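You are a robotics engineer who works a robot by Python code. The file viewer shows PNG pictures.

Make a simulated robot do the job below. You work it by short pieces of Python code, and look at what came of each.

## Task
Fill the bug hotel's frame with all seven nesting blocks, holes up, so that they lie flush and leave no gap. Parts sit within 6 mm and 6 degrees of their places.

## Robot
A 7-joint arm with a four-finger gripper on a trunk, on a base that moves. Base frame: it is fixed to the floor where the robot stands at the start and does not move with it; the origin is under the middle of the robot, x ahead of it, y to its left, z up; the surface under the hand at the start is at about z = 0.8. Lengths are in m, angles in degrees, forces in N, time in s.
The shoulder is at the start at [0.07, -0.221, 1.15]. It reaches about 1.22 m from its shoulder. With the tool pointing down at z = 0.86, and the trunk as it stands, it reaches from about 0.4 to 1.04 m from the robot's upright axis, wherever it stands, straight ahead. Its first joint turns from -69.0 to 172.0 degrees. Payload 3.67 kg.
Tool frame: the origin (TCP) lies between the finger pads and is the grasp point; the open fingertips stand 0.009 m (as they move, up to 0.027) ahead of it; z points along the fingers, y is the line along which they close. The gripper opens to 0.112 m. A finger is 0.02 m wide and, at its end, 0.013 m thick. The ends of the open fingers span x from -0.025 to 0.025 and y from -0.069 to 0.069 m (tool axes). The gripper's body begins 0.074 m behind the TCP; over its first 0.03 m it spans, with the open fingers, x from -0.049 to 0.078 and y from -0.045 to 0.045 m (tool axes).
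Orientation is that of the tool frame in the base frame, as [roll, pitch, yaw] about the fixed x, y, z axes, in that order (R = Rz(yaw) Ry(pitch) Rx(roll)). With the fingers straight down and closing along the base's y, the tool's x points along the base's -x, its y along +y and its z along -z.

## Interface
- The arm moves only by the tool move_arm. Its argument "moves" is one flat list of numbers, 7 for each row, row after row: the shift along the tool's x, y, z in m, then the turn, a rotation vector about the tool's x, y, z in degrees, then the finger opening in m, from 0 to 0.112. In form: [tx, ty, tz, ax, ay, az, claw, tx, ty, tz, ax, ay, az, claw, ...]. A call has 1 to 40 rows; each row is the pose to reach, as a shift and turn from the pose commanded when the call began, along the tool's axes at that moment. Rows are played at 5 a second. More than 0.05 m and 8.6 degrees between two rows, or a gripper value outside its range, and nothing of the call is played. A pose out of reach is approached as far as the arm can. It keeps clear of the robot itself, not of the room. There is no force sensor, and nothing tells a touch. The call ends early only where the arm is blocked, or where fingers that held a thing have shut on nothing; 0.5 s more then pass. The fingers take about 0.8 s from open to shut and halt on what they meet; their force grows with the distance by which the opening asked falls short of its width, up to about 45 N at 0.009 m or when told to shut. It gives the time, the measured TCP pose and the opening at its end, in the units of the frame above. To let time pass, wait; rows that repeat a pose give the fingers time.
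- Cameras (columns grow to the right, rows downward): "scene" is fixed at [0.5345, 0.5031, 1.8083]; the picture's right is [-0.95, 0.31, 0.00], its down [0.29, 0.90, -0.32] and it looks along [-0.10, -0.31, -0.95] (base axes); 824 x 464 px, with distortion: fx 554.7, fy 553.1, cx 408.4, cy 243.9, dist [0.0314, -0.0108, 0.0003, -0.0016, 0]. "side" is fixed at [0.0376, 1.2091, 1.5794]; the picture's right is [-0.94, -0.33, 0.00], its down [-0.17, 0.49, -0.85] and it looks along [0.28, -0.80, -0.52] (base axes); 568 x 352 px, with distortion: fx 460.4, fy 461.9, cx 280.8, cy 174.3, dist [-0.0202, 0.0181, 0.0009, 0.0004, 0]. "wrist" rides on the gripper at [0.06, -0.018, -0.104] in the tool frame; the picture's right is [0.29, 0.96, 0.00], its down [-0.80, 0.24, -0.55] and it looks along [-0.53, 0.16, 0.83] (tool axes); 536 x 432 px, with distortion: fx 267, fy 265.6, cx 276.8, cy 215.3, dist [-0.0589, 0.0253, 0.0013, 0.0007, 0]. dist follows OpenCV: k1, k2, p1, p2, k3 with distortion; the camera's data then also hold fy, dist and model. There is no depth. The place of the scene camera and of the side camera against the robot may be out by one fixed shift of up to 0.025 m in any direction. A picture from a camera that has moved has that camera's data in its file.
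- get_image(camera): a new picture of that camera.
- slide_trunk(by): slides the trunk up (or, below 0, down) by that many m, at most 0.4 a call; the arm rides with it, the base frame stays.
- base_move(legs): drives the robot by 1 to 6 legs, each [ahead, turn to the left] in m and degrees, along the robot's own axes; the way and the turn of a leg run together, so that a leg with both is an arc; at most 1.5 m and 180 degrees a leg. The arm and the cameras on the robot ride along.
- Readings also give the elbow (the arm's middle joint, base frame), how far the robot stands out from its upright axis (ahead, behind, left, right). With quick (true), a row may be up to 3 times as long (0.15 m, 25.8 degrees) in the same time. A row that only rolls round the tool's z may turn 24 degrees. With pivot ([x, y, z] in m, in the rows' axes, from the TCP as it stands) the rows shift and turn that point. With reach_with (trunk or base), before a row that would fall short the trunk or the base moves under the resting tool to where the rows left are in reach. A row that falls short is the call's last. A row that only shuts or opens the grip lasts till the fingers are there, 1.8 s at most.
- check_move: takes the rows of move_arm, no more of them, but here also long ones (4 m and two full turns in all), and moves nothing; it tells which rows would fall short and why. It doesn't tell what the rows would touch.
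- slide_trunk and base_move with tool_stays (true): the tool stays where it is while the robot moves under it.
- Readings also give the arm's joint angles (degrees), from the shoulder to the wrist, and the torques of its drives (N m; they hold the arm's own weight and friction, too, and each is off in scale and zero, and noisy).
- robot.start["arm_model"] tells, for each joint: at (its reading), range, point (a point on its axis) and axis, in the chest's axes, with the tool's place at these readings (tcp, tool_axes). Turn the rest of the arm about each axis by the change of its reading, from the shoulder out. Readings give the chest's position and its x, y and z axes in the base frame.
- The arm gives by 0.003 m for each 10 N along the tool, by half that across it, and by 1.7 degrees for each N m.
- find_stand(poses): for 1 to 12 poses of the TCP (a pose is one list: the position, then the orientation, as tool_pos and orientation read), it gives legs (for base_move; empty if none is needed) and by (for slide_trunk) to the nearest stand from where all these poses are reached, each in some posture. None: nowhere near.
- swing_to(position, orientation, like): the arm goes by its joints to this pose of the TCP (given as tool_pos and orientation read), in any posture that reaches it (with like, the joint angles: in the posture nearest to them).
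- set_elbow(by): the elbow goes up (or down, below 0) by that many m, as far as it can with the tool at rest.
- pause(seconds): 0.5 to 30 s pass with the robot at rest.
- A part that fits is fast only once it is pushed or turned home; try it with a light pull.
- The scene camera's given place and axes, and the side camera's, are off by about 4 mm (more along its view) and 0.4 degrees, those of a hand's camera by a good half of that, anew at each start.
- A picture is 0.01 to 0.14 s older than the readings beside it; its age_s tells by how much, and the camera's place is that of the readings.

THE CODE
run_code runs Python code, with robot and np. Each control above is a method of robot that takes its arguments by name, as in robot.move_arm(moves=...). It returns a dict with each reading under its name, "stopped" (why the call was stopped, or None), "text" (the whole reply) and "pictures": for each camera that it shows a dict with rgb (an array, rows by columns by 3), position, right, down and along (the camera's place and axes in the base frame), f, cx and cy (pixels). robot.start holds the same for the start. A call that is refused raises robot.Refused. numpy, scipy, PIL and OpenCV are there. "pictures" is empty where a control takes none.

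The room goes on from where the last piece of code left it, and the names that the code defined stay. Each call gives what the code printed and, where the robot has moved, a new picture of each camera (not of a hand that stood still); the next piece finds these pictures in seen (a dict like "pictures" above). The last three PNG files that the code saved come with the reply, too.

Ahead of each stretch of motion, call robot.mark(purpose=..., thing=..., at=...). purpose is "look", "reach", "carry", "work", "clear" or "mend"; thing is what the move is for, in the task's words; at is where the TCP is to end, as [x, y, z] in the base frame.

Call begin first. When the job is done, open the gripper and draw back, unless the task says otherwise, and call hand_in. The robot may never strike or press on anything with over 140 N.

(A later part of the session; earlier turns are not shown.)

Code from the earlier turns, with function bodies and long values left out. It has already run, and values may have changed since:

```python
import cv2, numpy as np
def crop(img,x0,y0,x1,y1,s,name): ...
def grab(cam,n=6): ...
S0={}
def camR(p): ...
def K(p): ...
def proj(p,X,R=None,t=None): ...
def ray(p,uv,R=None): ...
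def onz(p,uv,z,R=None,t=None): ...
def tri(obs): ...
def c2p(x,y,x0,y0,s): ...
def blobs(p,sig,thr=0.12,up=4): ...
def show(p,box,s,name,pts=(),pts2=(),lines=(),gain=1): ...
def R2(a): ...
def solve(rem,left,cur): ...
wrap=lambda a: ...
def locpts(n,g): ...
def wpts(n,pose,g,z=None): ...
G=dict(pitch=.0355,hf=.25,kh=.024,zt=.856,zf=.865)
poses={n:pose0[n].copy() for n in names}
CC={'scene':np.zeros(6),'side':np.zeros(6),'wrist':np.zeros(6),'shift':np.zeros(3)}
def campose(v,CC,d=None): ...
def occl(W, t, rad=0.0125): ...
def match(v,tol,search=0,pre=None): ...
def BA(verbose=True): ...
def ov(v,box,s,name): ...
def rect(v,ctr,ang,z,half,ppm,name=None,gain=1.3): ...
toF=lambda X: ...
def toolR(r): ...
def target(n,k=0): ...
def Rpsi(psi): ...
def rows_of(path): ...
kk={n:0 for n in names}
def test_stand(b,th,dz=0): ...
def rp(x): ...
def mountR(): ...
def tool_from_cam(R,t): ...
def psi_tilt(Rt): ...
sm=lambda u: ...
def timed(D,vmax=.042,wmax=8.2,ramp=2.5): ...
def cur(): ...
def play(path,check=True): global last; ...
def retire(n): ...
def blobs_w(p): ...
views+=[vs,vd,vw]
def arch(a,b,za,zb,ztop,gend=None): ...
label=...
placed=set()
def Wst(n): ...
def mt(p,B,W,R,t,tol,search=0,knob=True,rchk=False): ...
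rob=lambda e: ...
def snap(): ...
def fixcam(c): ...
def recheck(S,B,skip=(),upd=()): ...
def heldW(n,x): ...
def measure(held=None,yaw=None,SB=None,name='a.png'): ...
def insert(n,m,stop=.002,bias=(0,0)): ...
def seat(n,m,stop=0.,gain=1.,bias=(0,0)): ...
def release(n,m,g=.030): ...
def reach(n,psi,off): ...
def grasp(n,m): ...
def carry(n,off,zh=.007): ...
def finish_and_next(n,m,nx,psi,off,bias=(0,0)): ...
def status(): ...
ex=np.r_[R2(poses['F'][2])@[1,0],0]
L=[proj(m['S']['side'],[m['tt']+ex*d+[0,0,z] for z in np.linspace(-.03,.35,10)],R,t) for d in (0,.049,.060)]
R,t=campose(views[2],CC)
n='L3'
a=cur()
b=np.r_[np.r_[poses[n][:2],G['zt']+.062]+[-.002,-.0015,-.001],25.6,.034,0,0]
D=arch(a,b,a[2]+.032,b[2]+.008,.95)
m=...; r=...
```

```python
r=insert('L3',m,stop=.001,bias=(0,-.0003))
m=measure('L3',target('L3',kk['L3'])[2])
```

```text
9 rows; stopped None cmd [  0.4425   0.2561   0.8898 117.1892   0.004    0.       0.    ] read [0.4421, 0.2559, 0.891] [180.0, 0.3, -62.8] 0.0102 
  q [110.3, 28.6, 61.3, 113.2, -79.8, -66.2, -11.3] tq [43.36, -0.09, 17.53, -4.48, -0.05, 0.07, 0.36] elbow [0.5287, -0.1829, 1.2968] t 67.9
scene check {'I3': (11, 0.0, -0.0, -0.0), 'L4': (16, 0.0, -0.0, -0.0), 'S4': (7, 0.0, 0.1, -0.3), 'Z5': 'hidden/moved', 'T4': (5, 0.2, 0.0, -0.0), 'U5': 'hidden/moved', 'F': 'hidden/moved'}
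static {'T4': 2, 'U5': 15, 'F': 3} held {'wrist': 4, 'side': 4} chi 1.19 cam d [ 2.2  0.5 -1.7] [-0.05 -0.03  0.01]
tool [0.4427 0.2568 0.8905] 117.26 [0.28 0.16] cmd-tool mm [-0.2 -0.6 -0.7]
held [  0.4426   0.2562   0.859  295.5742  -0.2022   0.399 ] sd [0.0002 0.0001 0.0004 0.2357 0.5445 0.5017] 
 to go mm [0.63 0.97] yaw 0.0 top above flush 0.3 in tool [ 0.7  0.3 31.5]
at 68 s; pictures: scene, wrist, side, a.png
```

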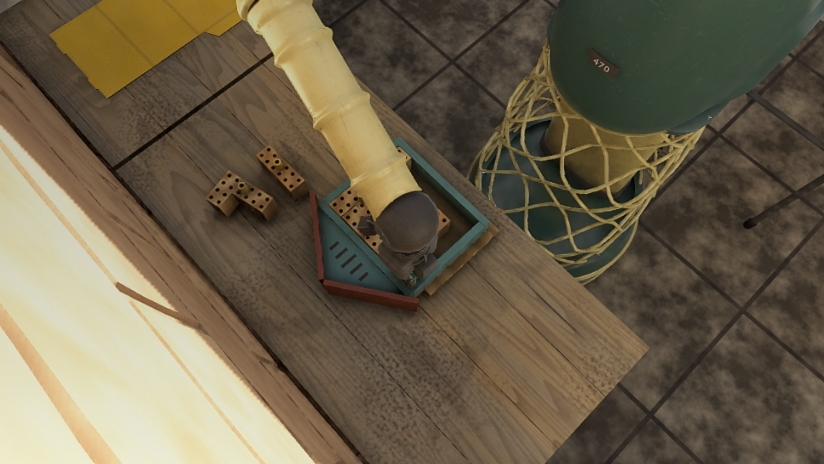

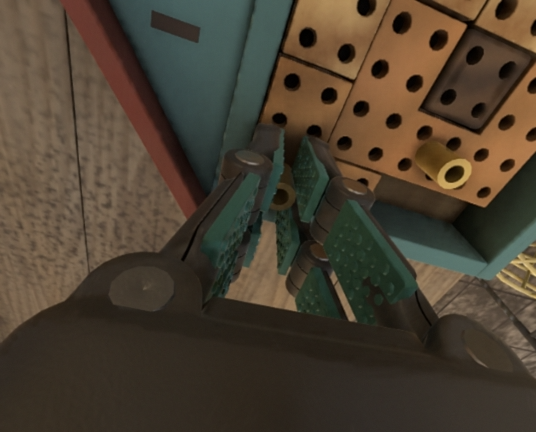

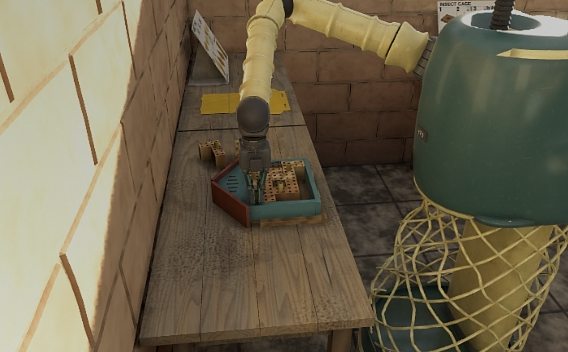

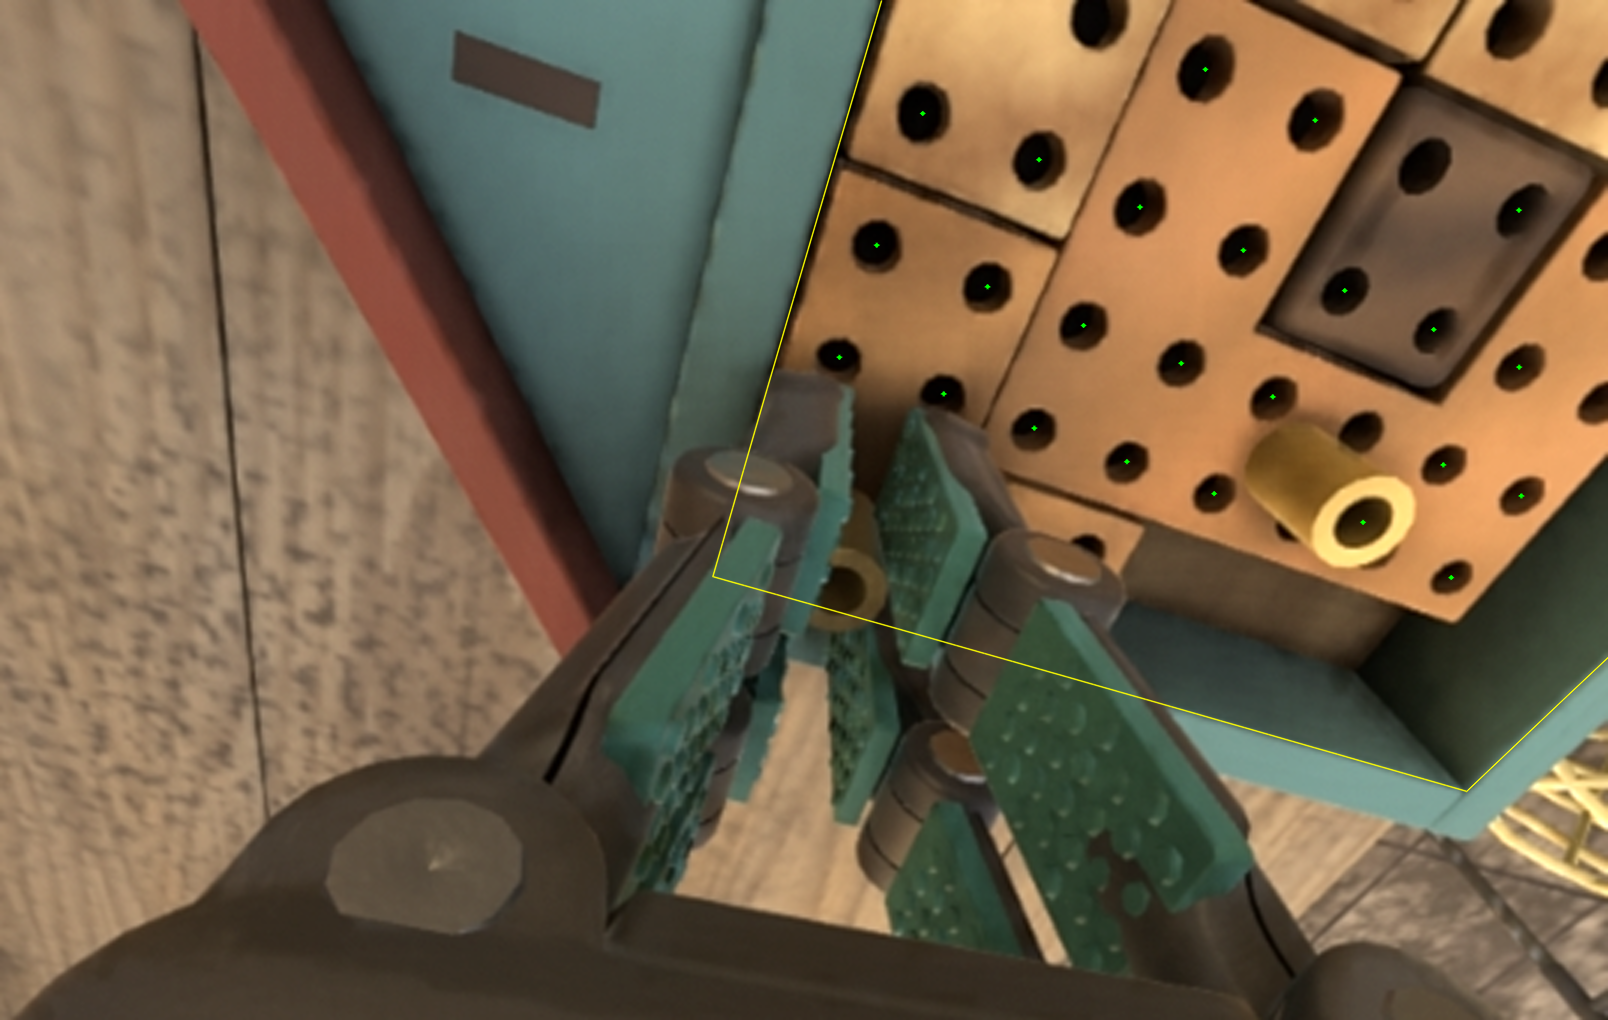

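```python
release('L3',m,g=.027)
r=reach('L4',115,np.array([-.0005,-.0005,-.0015]))
m=measure()
print('stub - tool',np.round((poses['L4'][:2]-m['tt'][:2])*1000,1))
```

```text
1 rows; stopped None cmd [  0.4425   0.2561   0.8898 117.1892   0.027    0.       0.    ] read [0.4424, 0.2555, 0.8908] [-179.8, 0.0, -62.8] 0.0278 
  q [110.5, 28.5, 61.1, 113.3, -80.2, -66.2, -10.9] tq [43.36, -0.91, 16.87, -4.37, 0.11, 0.09, 0.28] elbow [0.5281, -0.1814, 1.2962] t 68.5
15 rows; stopped None cmd [  0.6855   0.0064   0.909  115.       0.034    0.       0.    ] read [0.6865, 0.0062, 0.9099] [-179.9, 0.1, -65.0] 0.0331 
  q [113.7, 54.9, 55.8, 102.0, -79.5, -73.3, -45.3] tq [39.15, -10.29, 18.72, -4.42, -0.1, 0.17, 0.33] elbow [0.4893, -0.4132, 1.2619] t 71.8
scene check {'I3': (11, -0.1, 0.0, -0.0), 'L4': (12, -0.1, 0.1, 0.1), 'L3': (11, 0.8, 0.1, 0.3), 'S4': (16, -0.1, -0.0, -0.0), 'Z5': (20, -0.0, 0.0, -0.0), 'T4': (16, 0.0, -0.0, -0.0), 'U5': (20, -0.0, -0.0, -0.0), 'F': (8, -0.1, -0.0, 0.1)}
static {'I3': 5, 'L4': 13} held {} chi 0.69 cam d [ 0.9  0.5 -0.3] [-0.02 -0.12  0.09]
tool [0.6866 0.008  0.9103] 114.96 [ 0.14 -0.13] cmd-tool mm [-1.2 -1.6 -1.3]
stub - tool [-0.7 -1.1]
at 72 s; pictures: scene, wrist, side, a.png
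```

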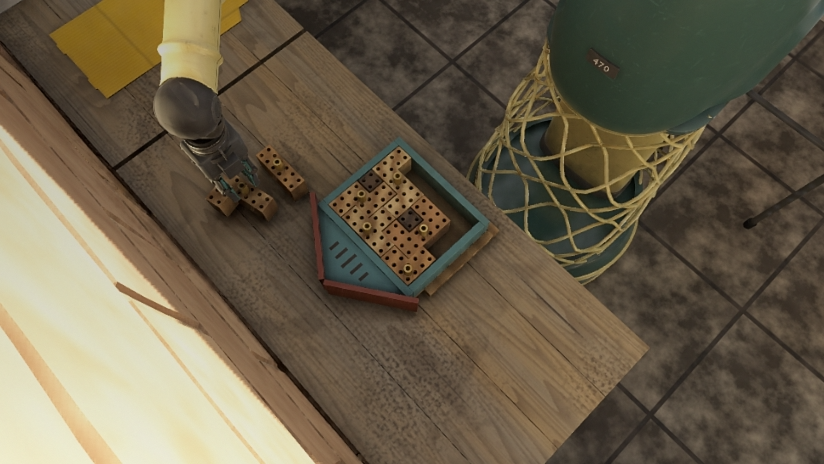

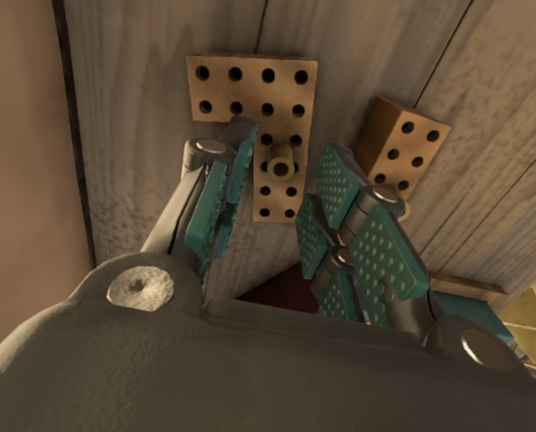

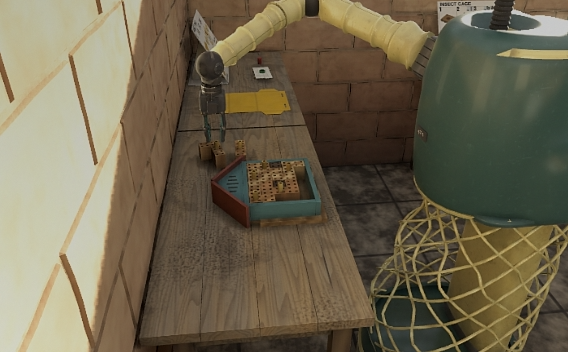

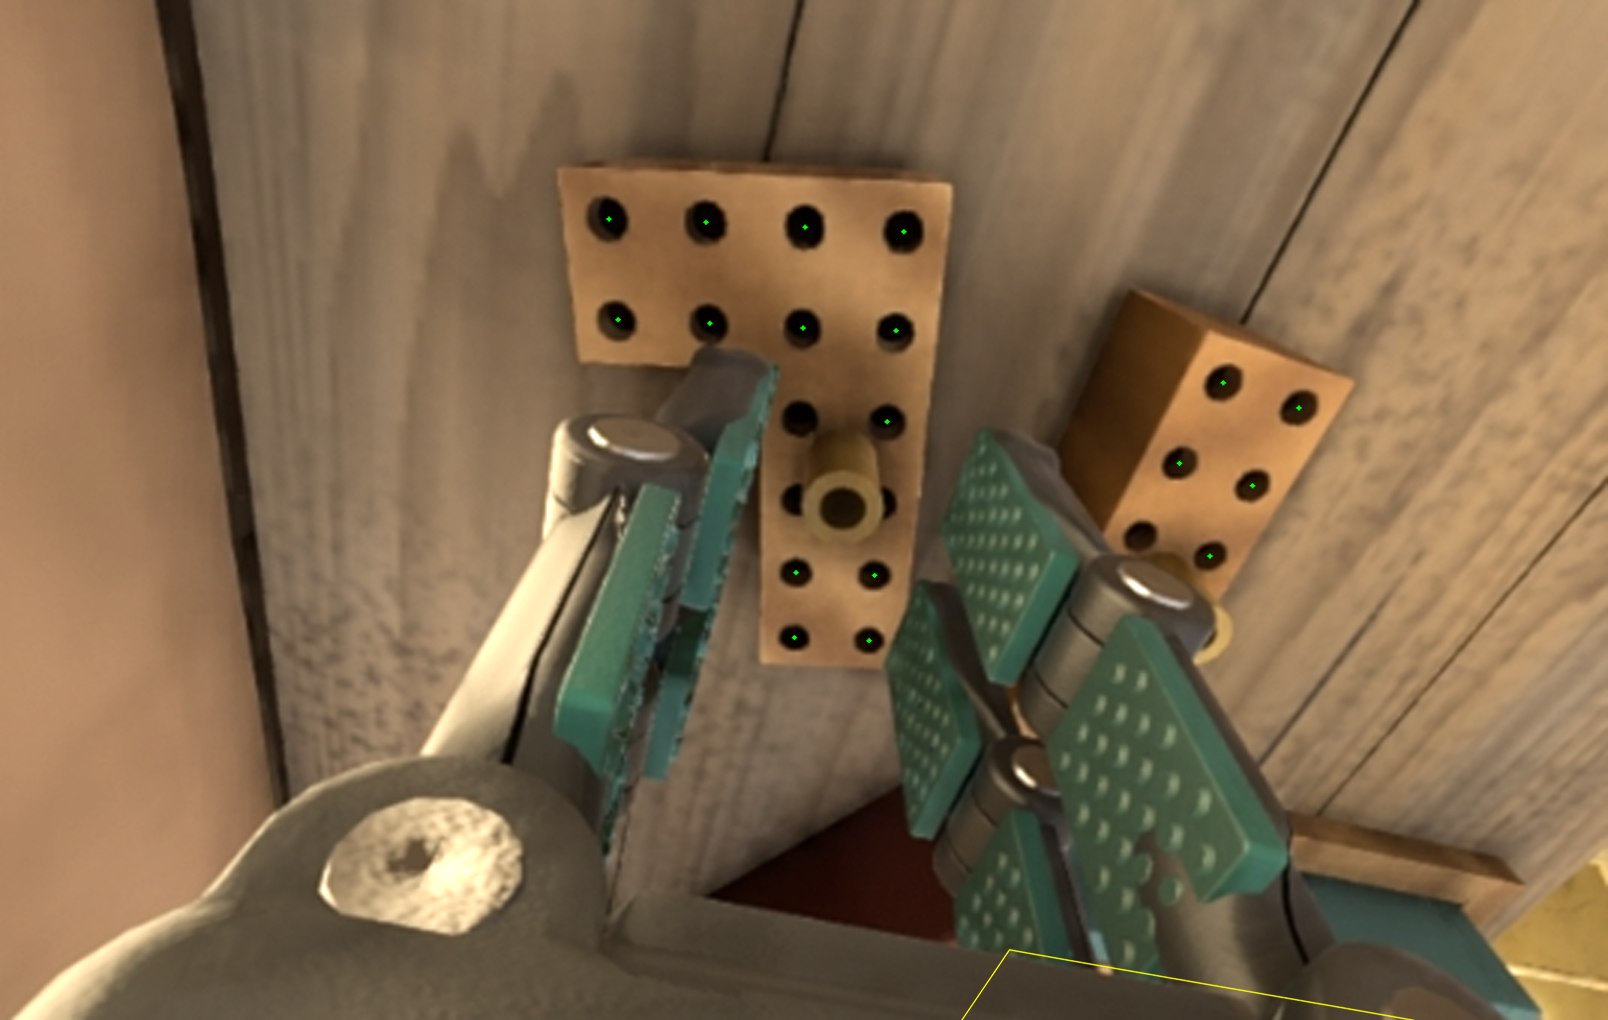

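```python
recheck(m['S'],m['B'],upd=list(placed)); status()
r=grasp('L4',m)
if r:
    r=carry('L4',np.array([-.0005,-.001,-.001]))
    m=measure('L4',target('L4',kk['L4'])[2])
```

```text
scene check {'I3': (11, -0.1, 0.0, -0.0), 'L4': (12, -0.1, 0.1, 0.1), 'L3': (11, 0.8, 0.1, 0.3), 'S4': (16, -0.1, -0.0, -0.0), 'Z5': (20, -0.0, 0.0, -0.0), 'T4': (16, 0.0, -0.0, -0.0), 'U5': (20, -0.0, -0.0, -0.0), 'F': (8, -0.1, -0.0, 0.1)}
Z5 off in frame axes mm [-0.29  0.5 ] deg 0.11
S4 off in frame axes mm [ 0.1  -0.34] deg -0.3
T4 off in frame axes mm [-1.1  -0.57] deg 0.02
U5 off in frame axes mm [0.35 0.01] deg 0.0
L3 off in frame axes mm [ 0.05 -0.8 ] deg 0.27
5 rows; stopped None cmd [  0.6847   0.0057   0.8776 115.       0.034    0.       0.    ] read [0.6849, 0.0069, 0.8774] [-179.9, 0.0, -65.0] 0.0337 
  q [111.4, 54.8, 55.4, 102.1, -81.3, -71.1, -44.6] tq [38.88, -8.33, 18.41, -3.77, -0.02, 0.18, 0.35] elbow [0.4917, -0.4117, 1.2496] t 73.2
scene check {'I3': (11, -0.0, 0.0, 0.0), 'L4': (9, -0.2, 0.3, -0.4), 'L3': (11, 0.0, 0.0, -0.0), 'S4': (16, -0.0, 0.0, -0.0), 'Z5': (20, -0.0, -0.0, 0.0), 'T4': (16, 0.0, -0.0, -0.0), 'U5': (20, 0.0, -0.0, 0.0), 'F': (8, -0.1, -0.0, 0.1)}
static {'I3': 5, 'L4': 11} held {} chi 0.9 cam d [ 1.9  0.1 -1. ] [-0.1  -0.17  0.18]
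tool [0.6847 0.0072 0.8779] 114.98 [ 0.08 -0.18] cmd-tool mm [-0.1 -1.5 -0.4]
stub in tool [ 0.8 -0.9 29.4]
1 rows; stopped None cmd [  0.6847   0.0057   0.8776 115.       0.004    0.       0.    ] read [0.6854, 0.0066, 0.8778] [-179.9, 0.0, -65.0] 0.0109 
  q [111.4, 54.9, 55.4, 102.1, -81.2, -71.2, -44.8] tq [39.02, -9.09, 18.68, -4.33, 0.07, -0.01, 0.31] elbow [0.4959, -0.4121, 1.2523] t 73.7
20 rows; stopped None cmd [ 0.3451  0.2094  0.9452 11.6019  0.004   0.      0.    ] read [0.3447, 0.2102, 0.9458] [-179.8, 0.2, -168.4] 0.0109 
  q [124.0, 26.6, 55.9, 126.9, -73.6, -59.8, 103.1] tq [37.03, -1.21, 14.62, -6.87, -0.08, 0.21, 0.26] elbow [0.4853, -0.1861, 1.3996] t 78.1
scene check {'I3': (11, 0.0, -0.0, -0.0), 'L3': (12, -0.0, 0.0, -0.1), 'S4': (16, 0.1, -0.0, 0.1), 'Z5': (20, 0.1, -0.1, 0.1), 'T4': (16, 0.0, 0.0, -0.0), 'U5': (14, 0.1, -0.1, 0.2), 'F': (8, -0.0, -0.0, 0.0)}
static {'S4': 14, 'Z5': 15, 'T4': 8, 'U5': 5, 'F': 8} held {'wrist': 6, 'scene': 3, 'side': 8} chi 0.7 cam d [ 0.3  0.2 -0.5] [ 0.    0.   -0.08]
tool [0.346  0.2097 0.9463] 11.48 [-0.07 -0.18] cmd-tool mm [-0.9 -0.3 -1.1]
held [ 0.3457  0.2097  0.9164 24.6363 -0.1835  0.0138] sd [0.0001 0.0001 0.0002 0.0854 0.3058 0.2692] 
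 to go mm [-0.02  0.81] yaw 0.94 top above flush 57.7 in tool [ 0.4  0.2 29.9]
at 78 s; pictures: scene, wrist, side, a.png
```

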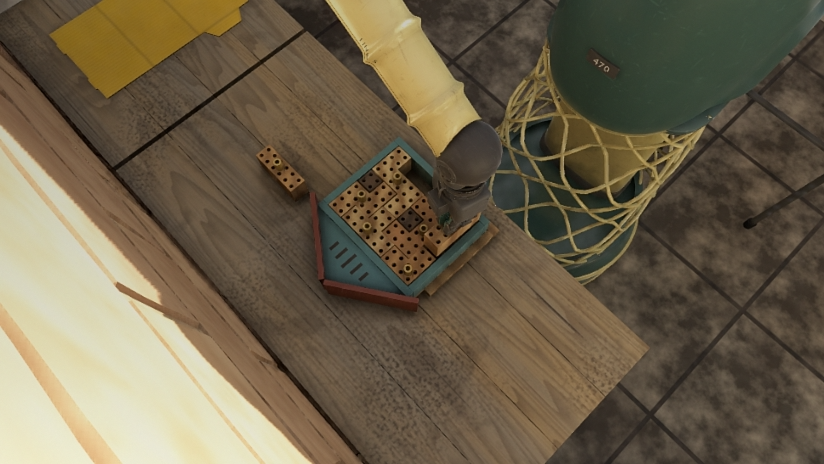

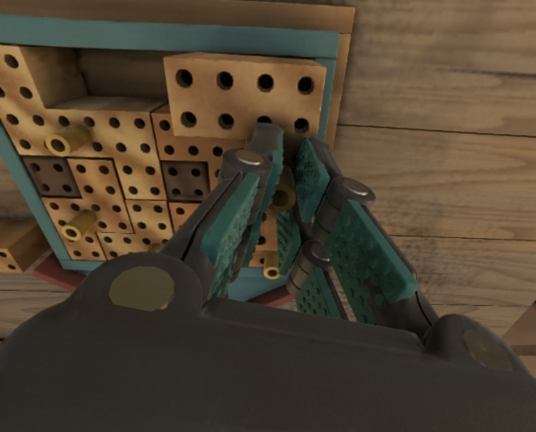

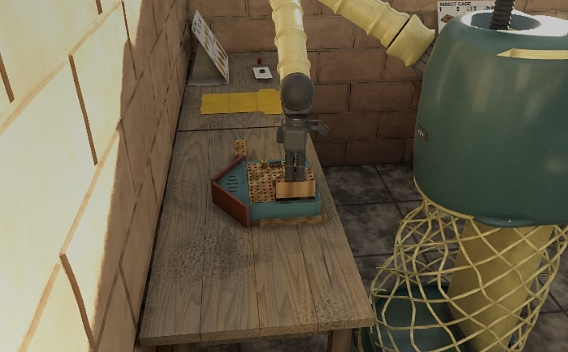

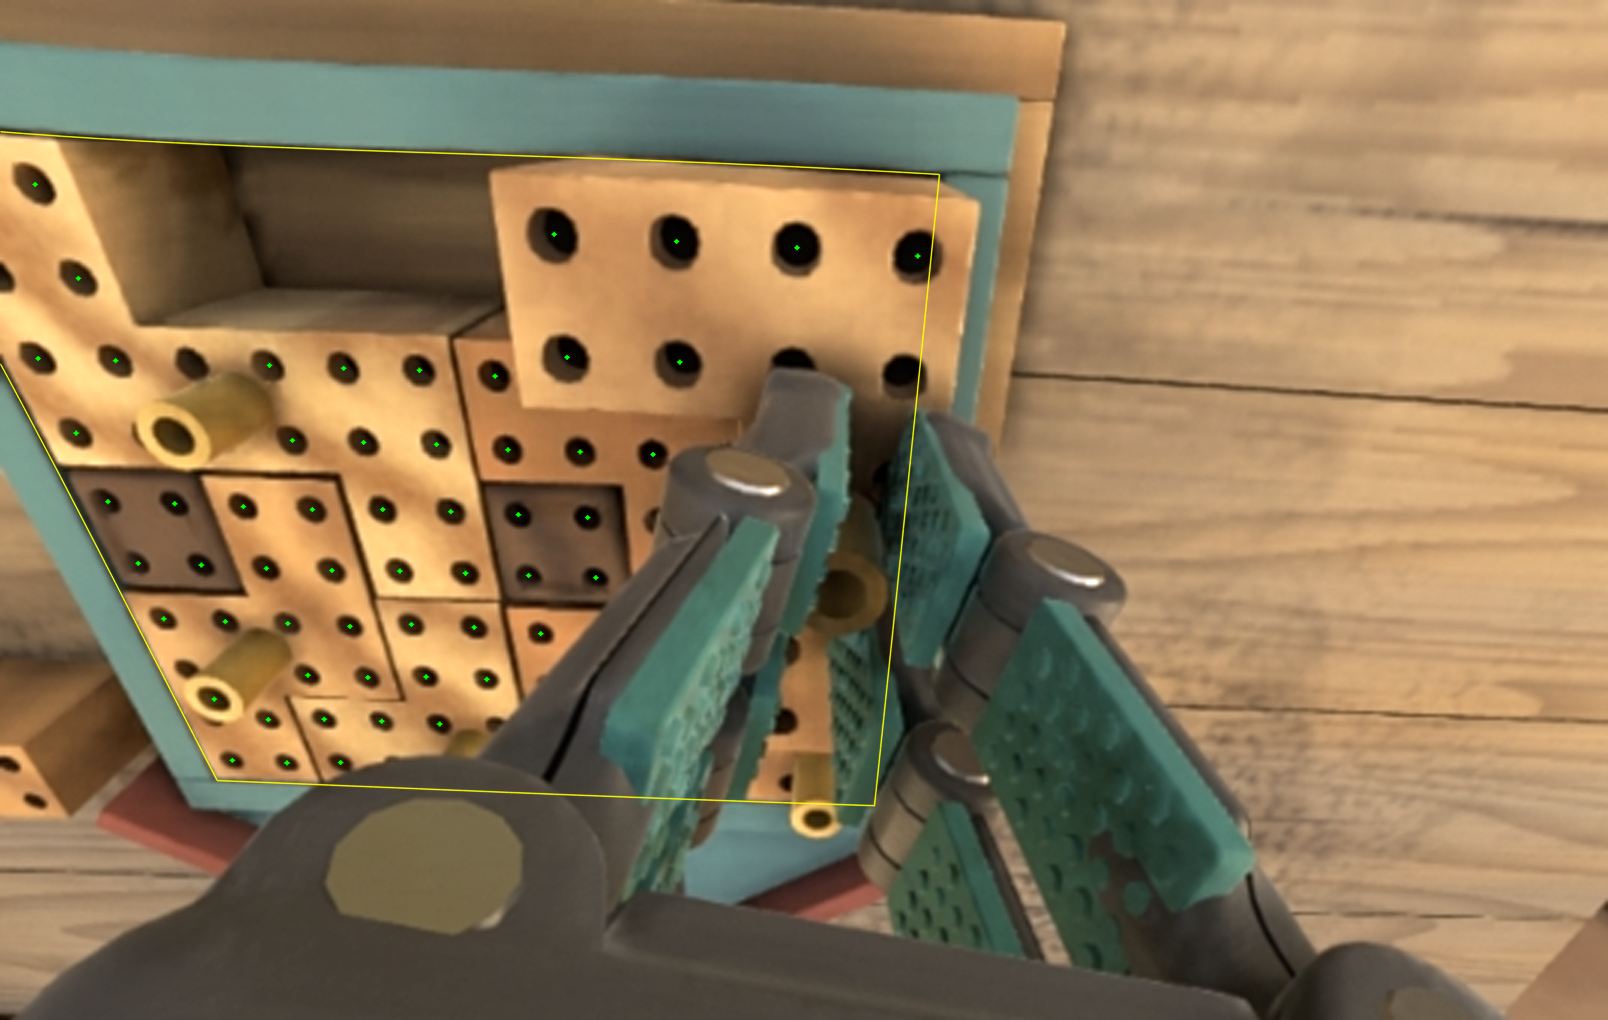

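```python
m['dyaw']+=.2
r=insert('L4',m,stop=.001,bias=(.0003,0))
m=measure('L4',target('L4',kk['L4'])[2])
```

```text
9 rows; stopped None cmd [ 0.3454  0.2102  0.8885 12.7448  0.004   0.      0.    ] read [0.3448, 0.2111, 0.8872] [-179.7, 0.1, -167.4] 0.0109 
  q [119.7, 24.5, 52.8, 126.5, -79.8, -56.2, 105.3] tq [39.78, 0.43, 14.88, -4.58, -0.04, 0.18, 0.34] elbow [0.4997, -0.1589, 1.3713] t 80.2
scene check {'I3': (11, 0.0, -0.0, -0.0), 'L3': (12, 0.2, 0.1, -0.2), 'S4': (16, 0.1, 0.0, 0.0), 'Z5': (20, 0.1, -0.0, 0.0), 'T4': (16, 0.0, 0.0, -0.0), 'U5': (15, 0.1, -0.0, 0.1), 'F': (8, -0.0, -0.1, 0.1)}
static {'L3': 5, 'S4': 12, 'Z5': 9, 'T4': 2, 'U5': 6, 'F': 3} held {'wrist': 6, 'scene': 3, 'side': 8} chi 0.8 cam d [ 1.5 -1.3 -0.8] [-0.13  0.06 -0.03]
tool [0.3465 0.2117 0.8887] 12.49 [-0.16 -0.15] cmd-tool mm [-1.1 -1.5 -0.2]
held [ 0.346   0.2118  0.8595 25.6337  0.202   0.024 ] sd [0.0001 0.0001 0.0002 0.0876 0.2852 0.28  ] 
 to go mm [-0.38 -1.53] yaw -0.05 top above flush 0.8 in tool [ 0.5  0.3 29.2]
at 80 s; pictures: scene, wrist, side, a.png
```

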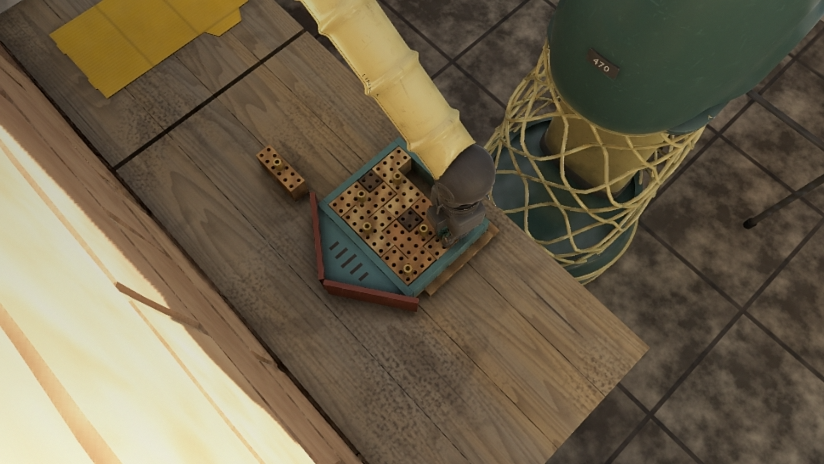

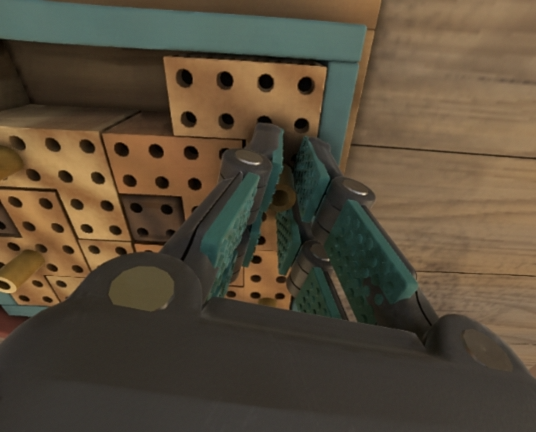

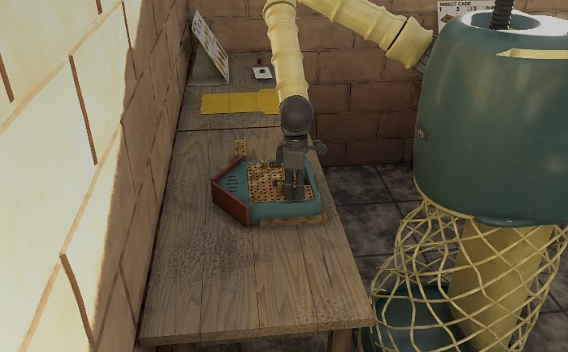

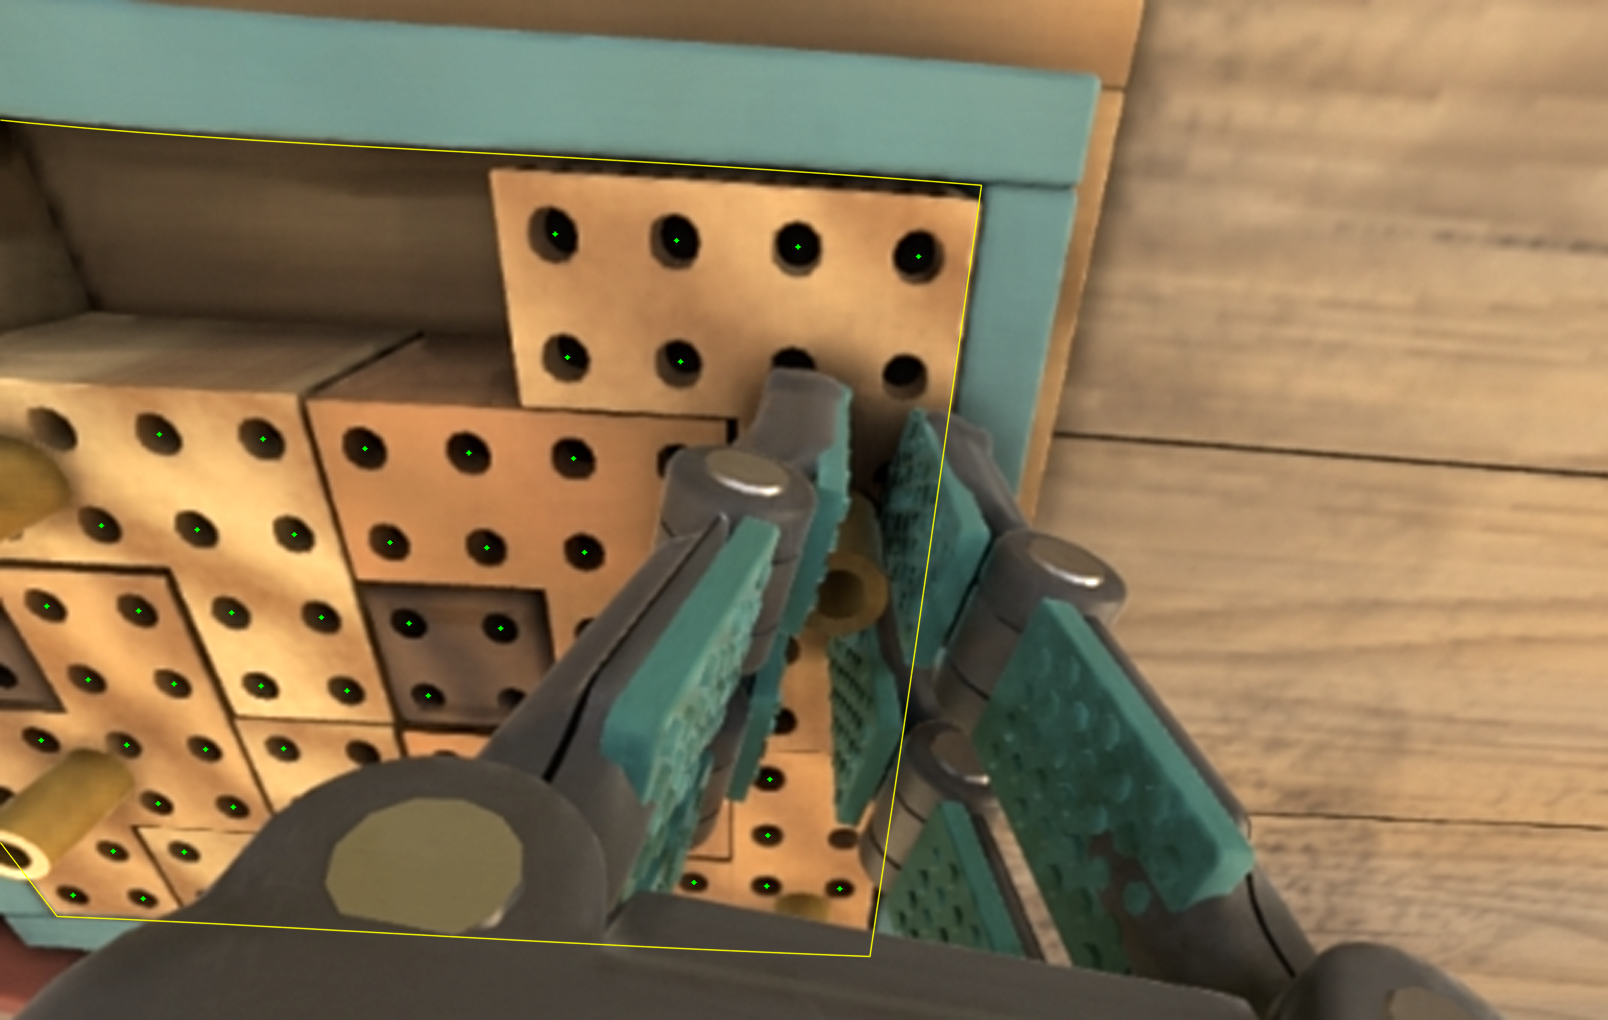

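```python
release('L4',m,g=.028)
r=reach('I3',13,np.array([-.0007,-.0012,-.001]))
m=measure()
print('stub - tool',np.round((poses['I3'][:2]-m['tt'][:2])*1000,1))
```

```text
1 rows; stopped None cmd [ 0.3454  0.2102  0.8885 12.7448  0.028   0.      0.    ] read [0.3448, 0.2111, 0.8873] [-179.8, 0.1, -167.4] 0.028 
  q [119.8, 24.5, 52.8, 126.5, -79.8, -56.2, 105.3] tq [38.73, 0.38, 14.73, -4.82, 0.12, 0.07, 0.27] elbow [0.4979, -0.1601, 1.3744] t 80.8
15 rows; stopped None cmd [ 0.6117 -0.022   0.9095 13.      0.034   0.      0.    ] read [0.6111, -0.0226, 0.9088] [-179.9, 0.0, -166.8] 0.0338 
  q [125.7, 56.8, 42.2, 114.1, -78.9, -67.8, 62.1] tq [34.6, -15.13, 17.54, -4.54, -0.08, 0.19, 0.33] elbow [0.4602, -0.4436, 1.3061] t 84.1
scene check {'I3': (7, 0.1, 0.4, 0.4), 'L4': (16, 0.0, -0.3, -0.3), 'L3': (12, 0.2, 0.1, -0.1), 'S4': (16, 0.0, 0.0, 0.0), 'Z5': (20, 0.0, 0.0, -0.0), 'T4': (16, 0.0, -0.0, -0.0), 'U5': (20, 0.0, -0.0, 0.0), 'F': (8, -0.1, -0.0, 0.1)}
static {} held {} chi 0.0 cam d [0. 0. 0.] [0. 0. 0.]
tool [ 0.6112 -0.0217  0.9103] 13.15 [-0.1  -0.07] cmd-tool mm [ 0.5 -0.3 -0.8]
stub - tool [1.2 0.9]
at 84 s; pictures: scene, wrist, side, a.png
```

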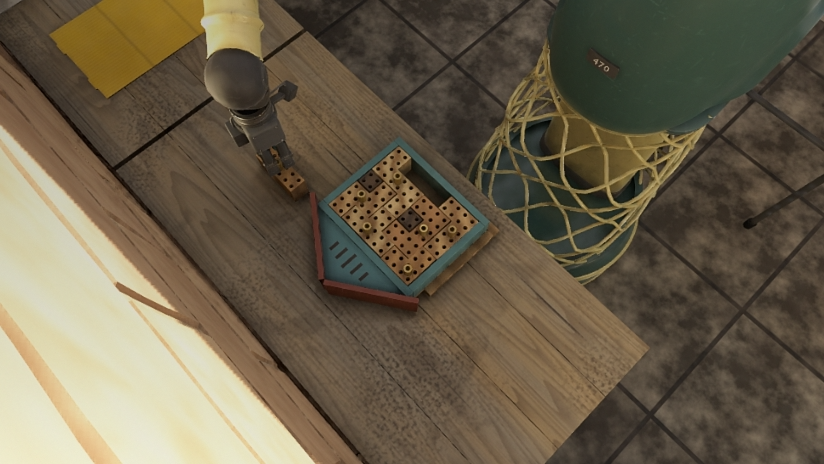

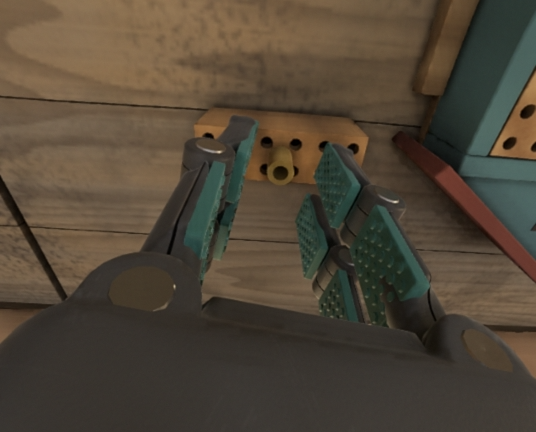

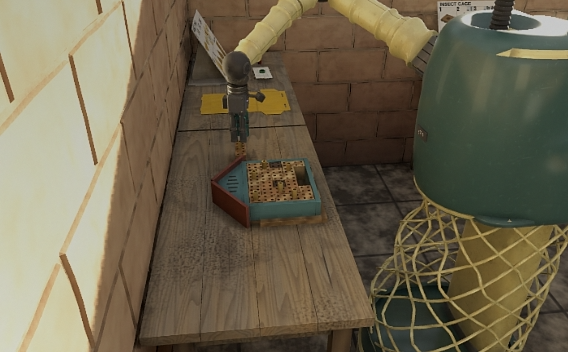

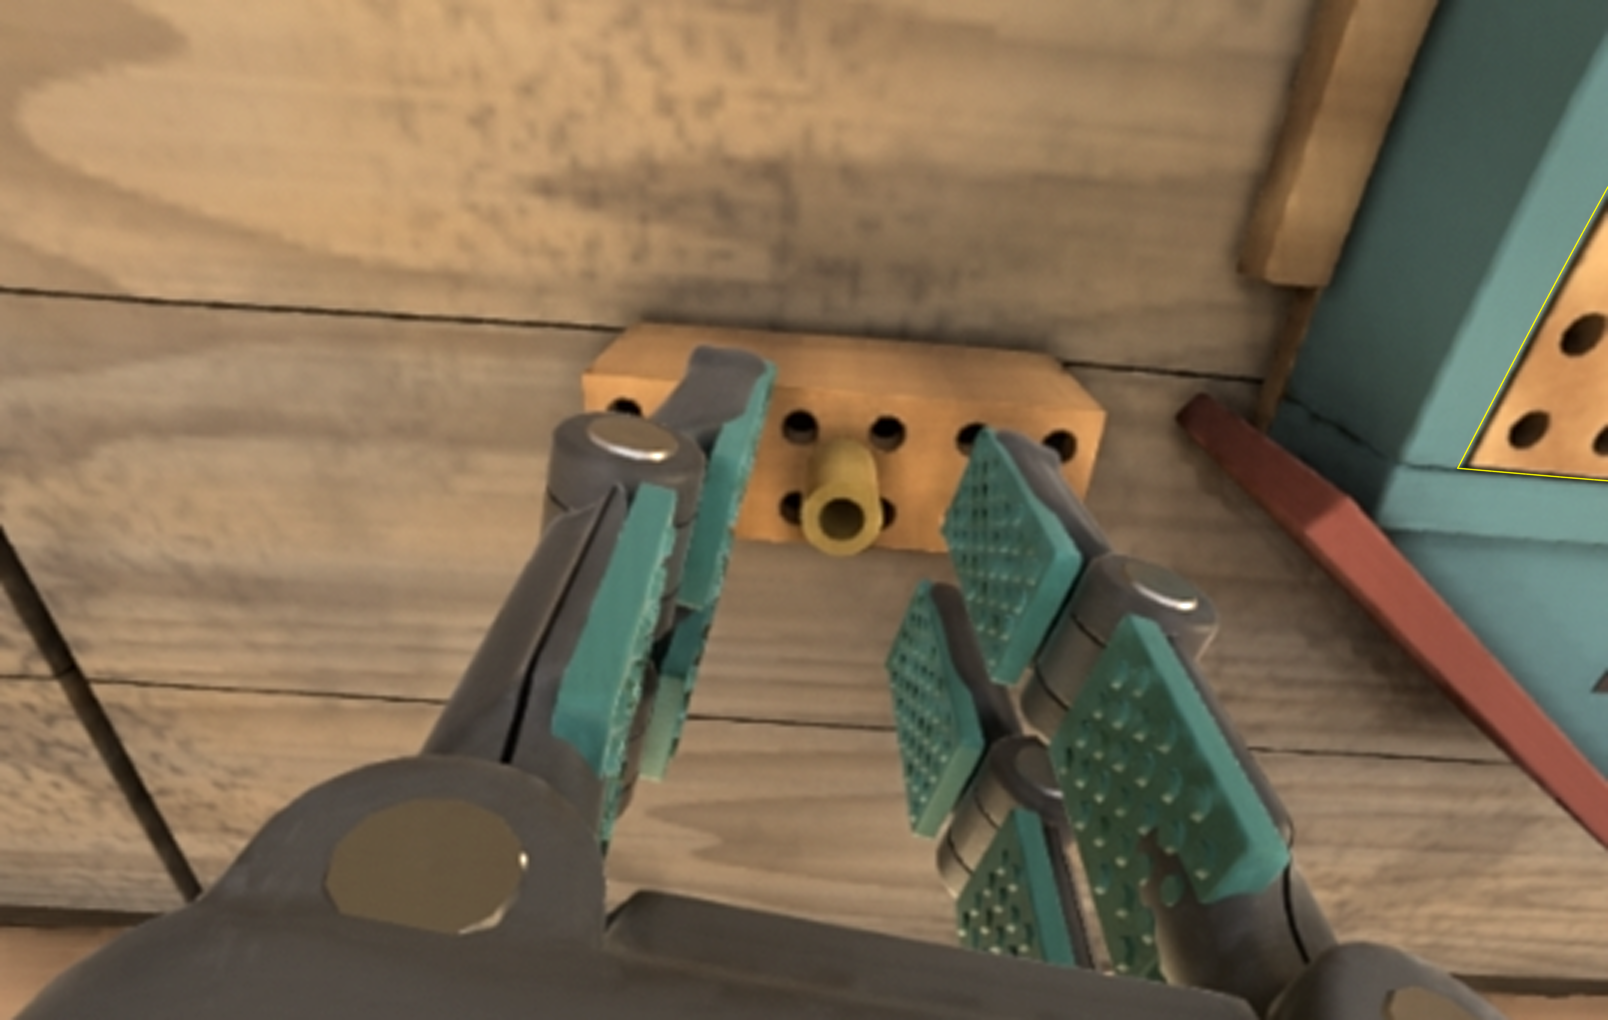

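```python
recheck(m['S'],m['B'],upd=list(placed)); status()
X=onz(m['S']['wrist'],[c2p(842,517,0,0,3)],G['zt']+G['kh'],*m['cam'])[0]; print(X,poses['I3'])
m['tt'][:2]+=poses['I3'][:2]-X[:2]
r=grasp('I3',m)
if r:
    r=carry('I3',np.array([-.0007,-.0006,-.001]))
    m=measure('I3',target('I3',kk['I3'])[2])
```

```text
scene check {'I3': (7, 0.1, 0.4, 0.4), 'L4': (16, 0.0, -0.3, -0.3), 'L3': (12, 0.2, 0.1, -0.1), 'S4': (16, 0.0, 0.0, 0.0), 'Z5': (20, 0.0, 0.0, -0.0), 'T4': (16, 0.0, -0.0, -0.0), 'U5': (20, 0.0, -0.0, 0.0), 'F': (8, -0.1, -0.0, 0.1)}
Z5 off in frame axes mm [-0.28  0.5 ] deg 0.08
S4 off in frame axes mm [ 0.13 -0.36] deg -0.3
T4 off in frame axes mm [-1.09 -0.58] deg 0.01
L4 off in frame axes mm [0.84 0.81] deg -0.23
U5 off in frame axes mm [ 0.36 -0.  ] deg 0.05
L3 off in frame axes mm [ 0.26 -0.82] deg 0.13
[ 0.61200025 -0.01989537  0.8727259 ] [  0.61242019  -0.02080479 115.51198693]
5 rows; stopped None cmd [ 0.613  -0.0201  0.878  13.      0.034   0.      0.    ] read [0.6124, -0.02, 0.879] [-179.9, 0.0, -166.9] 0.0338 
  q [123.0, 55.9, 41.6, 113.4, -80.7, -65.3, 62.7] tq [34.15, -13.8, 17.04, -4.01, -0.09, 0.19, 0.3] elbow [0.4691, -0.4331, 1.2942] t 85.4
scene check {'I3': (4, -0.2, 0.5, 0.2), 'L4': (16, -0.0, -0.0, -0.0), 'L3': (12, -0.0, -0.0, -0.0), 'S4': (16, -0.0, 0.0, 0.0), 'Z5': (20, -0.0, -0.0, 0.0), 'T4': (16, 0.0, 0.0, 0.0), 'U5': (20, -0.0, 0.0, -0.0), 'F': (8, -0.1, -0.0, 0.1)}
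static {'I3': 2} held {} chi 0.73 cam d [ 1.  -0.6 -2.4] [-0.04 -0.01 -0.07]
tool [ 0.6144 -0.0192  0.8776] 13.12 [-0.16 -0.17] cmd-tool mm [-1.4 -0.9  0.4]
stub in tool [ 2.4 -1.  29.1]
1 rows; stopped None cmd [ 0.613  -0.0201  0.878  13.      0.004   0.      0.    ] read [0.6121, -0.0201, 0.879] [180.0, -0.1, -166.8] 0.0107 
  q [123.0, 55.9, 41.6, 113.4, -80.5, -65.2, 62.6] tq [35.58, -13.55, 17.06, -4.68, 0.09, 0.0, 0.31] elbow [0.4691, -0.4331, 1.2942] t 86.6
15 rows; stopped None cmd [ 0.3591  0.0969  0.9452 13.0671  0.004   0.      0.    ] read [0.3597, 0.0967, 0.9456] [180.0, -0.1, -166.8] 0.0104 
  q [128.8, 39.9, 49.8, 136.4, -77.5, -61.2, 97.7] tq [31.9, -7.52, 13.71, -4.88, -0.06, 0.21, 0.34] elbow [0.4788, -0.3112, 1.3916] t 90.0
scene check {'L4': (16, 0.0, -0.0, -0.0), 'L3': (12, 0.0, -0.0, -0.0), 'S4': (16, 0.0, 0.0, 0.0), 'Z5': (18, 0.1, 0.1, 0.1), 'T4': (16, 0.0, 0.0, 0.0), 'U5': (20, 0.0, 0.0, -0.0), 'F': (8, -0.0, 0.0, 0.0)}
static {'L4': 13, 'Z5': 4, 'T4': 4} held {'wrist': 3, 'scene': 4} chi 0.59 cam d [ 0.7 -0.7 -0.7] [-0.01  0.01 -0.03]
tool [0.3596 0.0969 0.946 ] 13.13 [-0.13 -0.11] cmd-tool mm [-0.5  0.  -0.8]
held [  0.359    0.0968   0.9172 115.1938  -0.4175  -0.2161] sd [0.0001 0.0001 0.0002 0.1393 0.3773 0.4457] 
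 to go mm [0.63 0.88] yaw 0.39 top above flush 58.5 in tool [ 0.6  0.2 28.8]
at 90 s; pictures: scene, wrist, side, a.png
```

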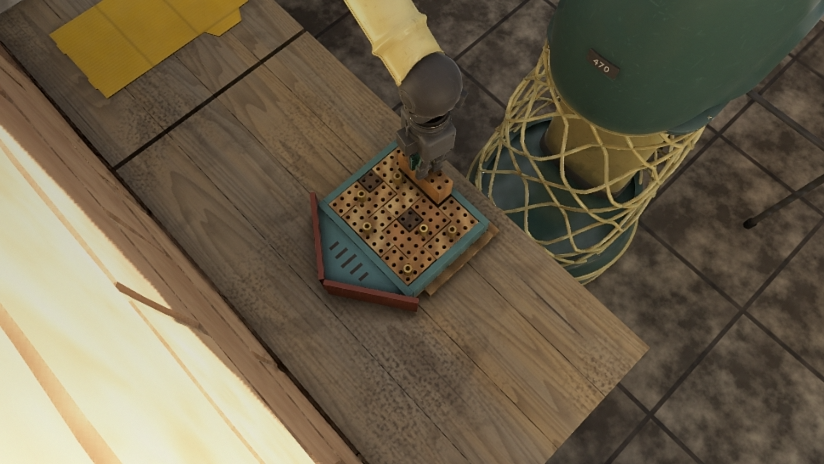

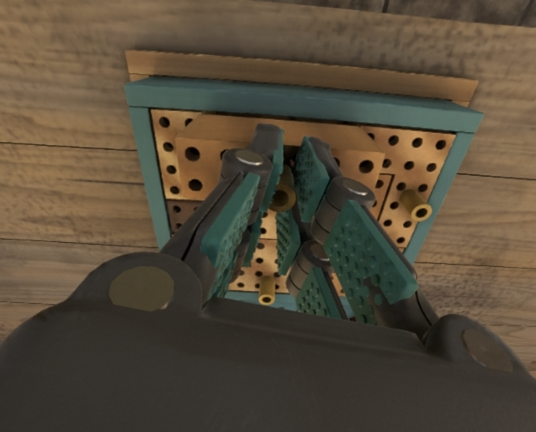

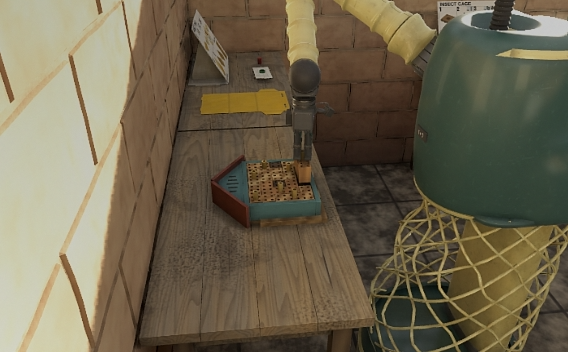

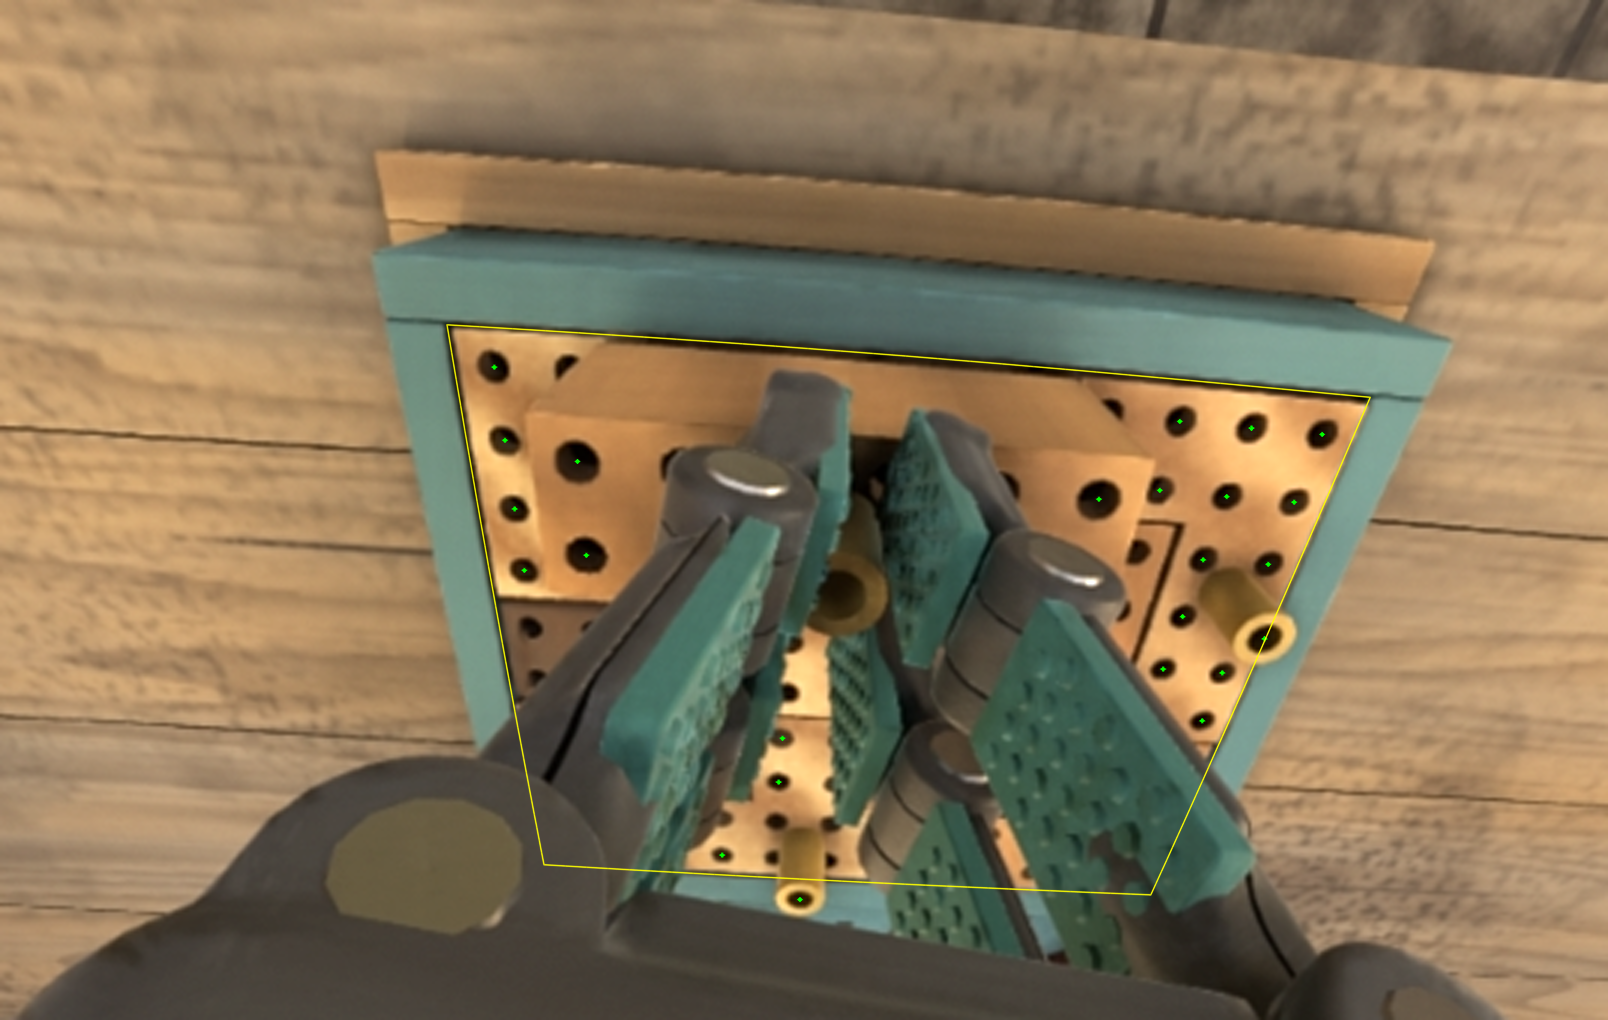

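```python
m['dyaw']+=.15
r=insert('I3',m,stop=.0008,bias=(0,0))
m=measure('I3',target('I3',kk['I3'])[2])
```

```text
9 rows; stopped None cmd [ 0.3597  0.0978  0.8874 13.6025  0.004   0.      0.    ] read [0.3582, 0.097, 0.8868] [-179.8, -0.1, -166.3] 0.0104 
  q [123.5, 38.1, 46.8, 136.1, -85.2, -57.6, 101.0] tq [33.42, -5.87, 13.68, -3.18, -0.08, 0.22, 0.34] elbow [0.4966, -0.2849, 1.3666] t 92.3
scene check {'L4': (16, 0.0, 0.0, 0.0), 'L3': (12, 0.0, -0.0, -0.0), 'S4': (16, 0.1, 0.0, 0.0), 'Z5': (18, 0.2, 0.1, 0.1), 'T4': (16, 0.0, 0.0, 0.0), 'U5': (20, 0.0, 0.0, -0.0), 'F': (8, -0.0, 0.0, 0.0)}
static {'L4': 14, 'Z5': 9, 'T4': 2} held {'wrist': 3, 'scene': 4} chi 0.64 cam d [ 1.4 -0.3 -0.9] [-0.   -0.11 -0.04]
tool [0.3601 0.0972 0.8883] 13.59 [-0.08 -0.11] cmd-tool mm [-0.4  0.5 -0.8]
held [  0.3595   0.0973   0.8593 115.5009  -0.7795  -0.072 ] sd [0.0001 0.0001 0.0002 0.1419 0.3837 0.4498] 
 to go mm [0.23 0.61] yaw 0.08 top above flush 0.7 in tool [ 0.6  0.3 28.9]
at 92 s; pictures: scene, wrist, side, a.png
```

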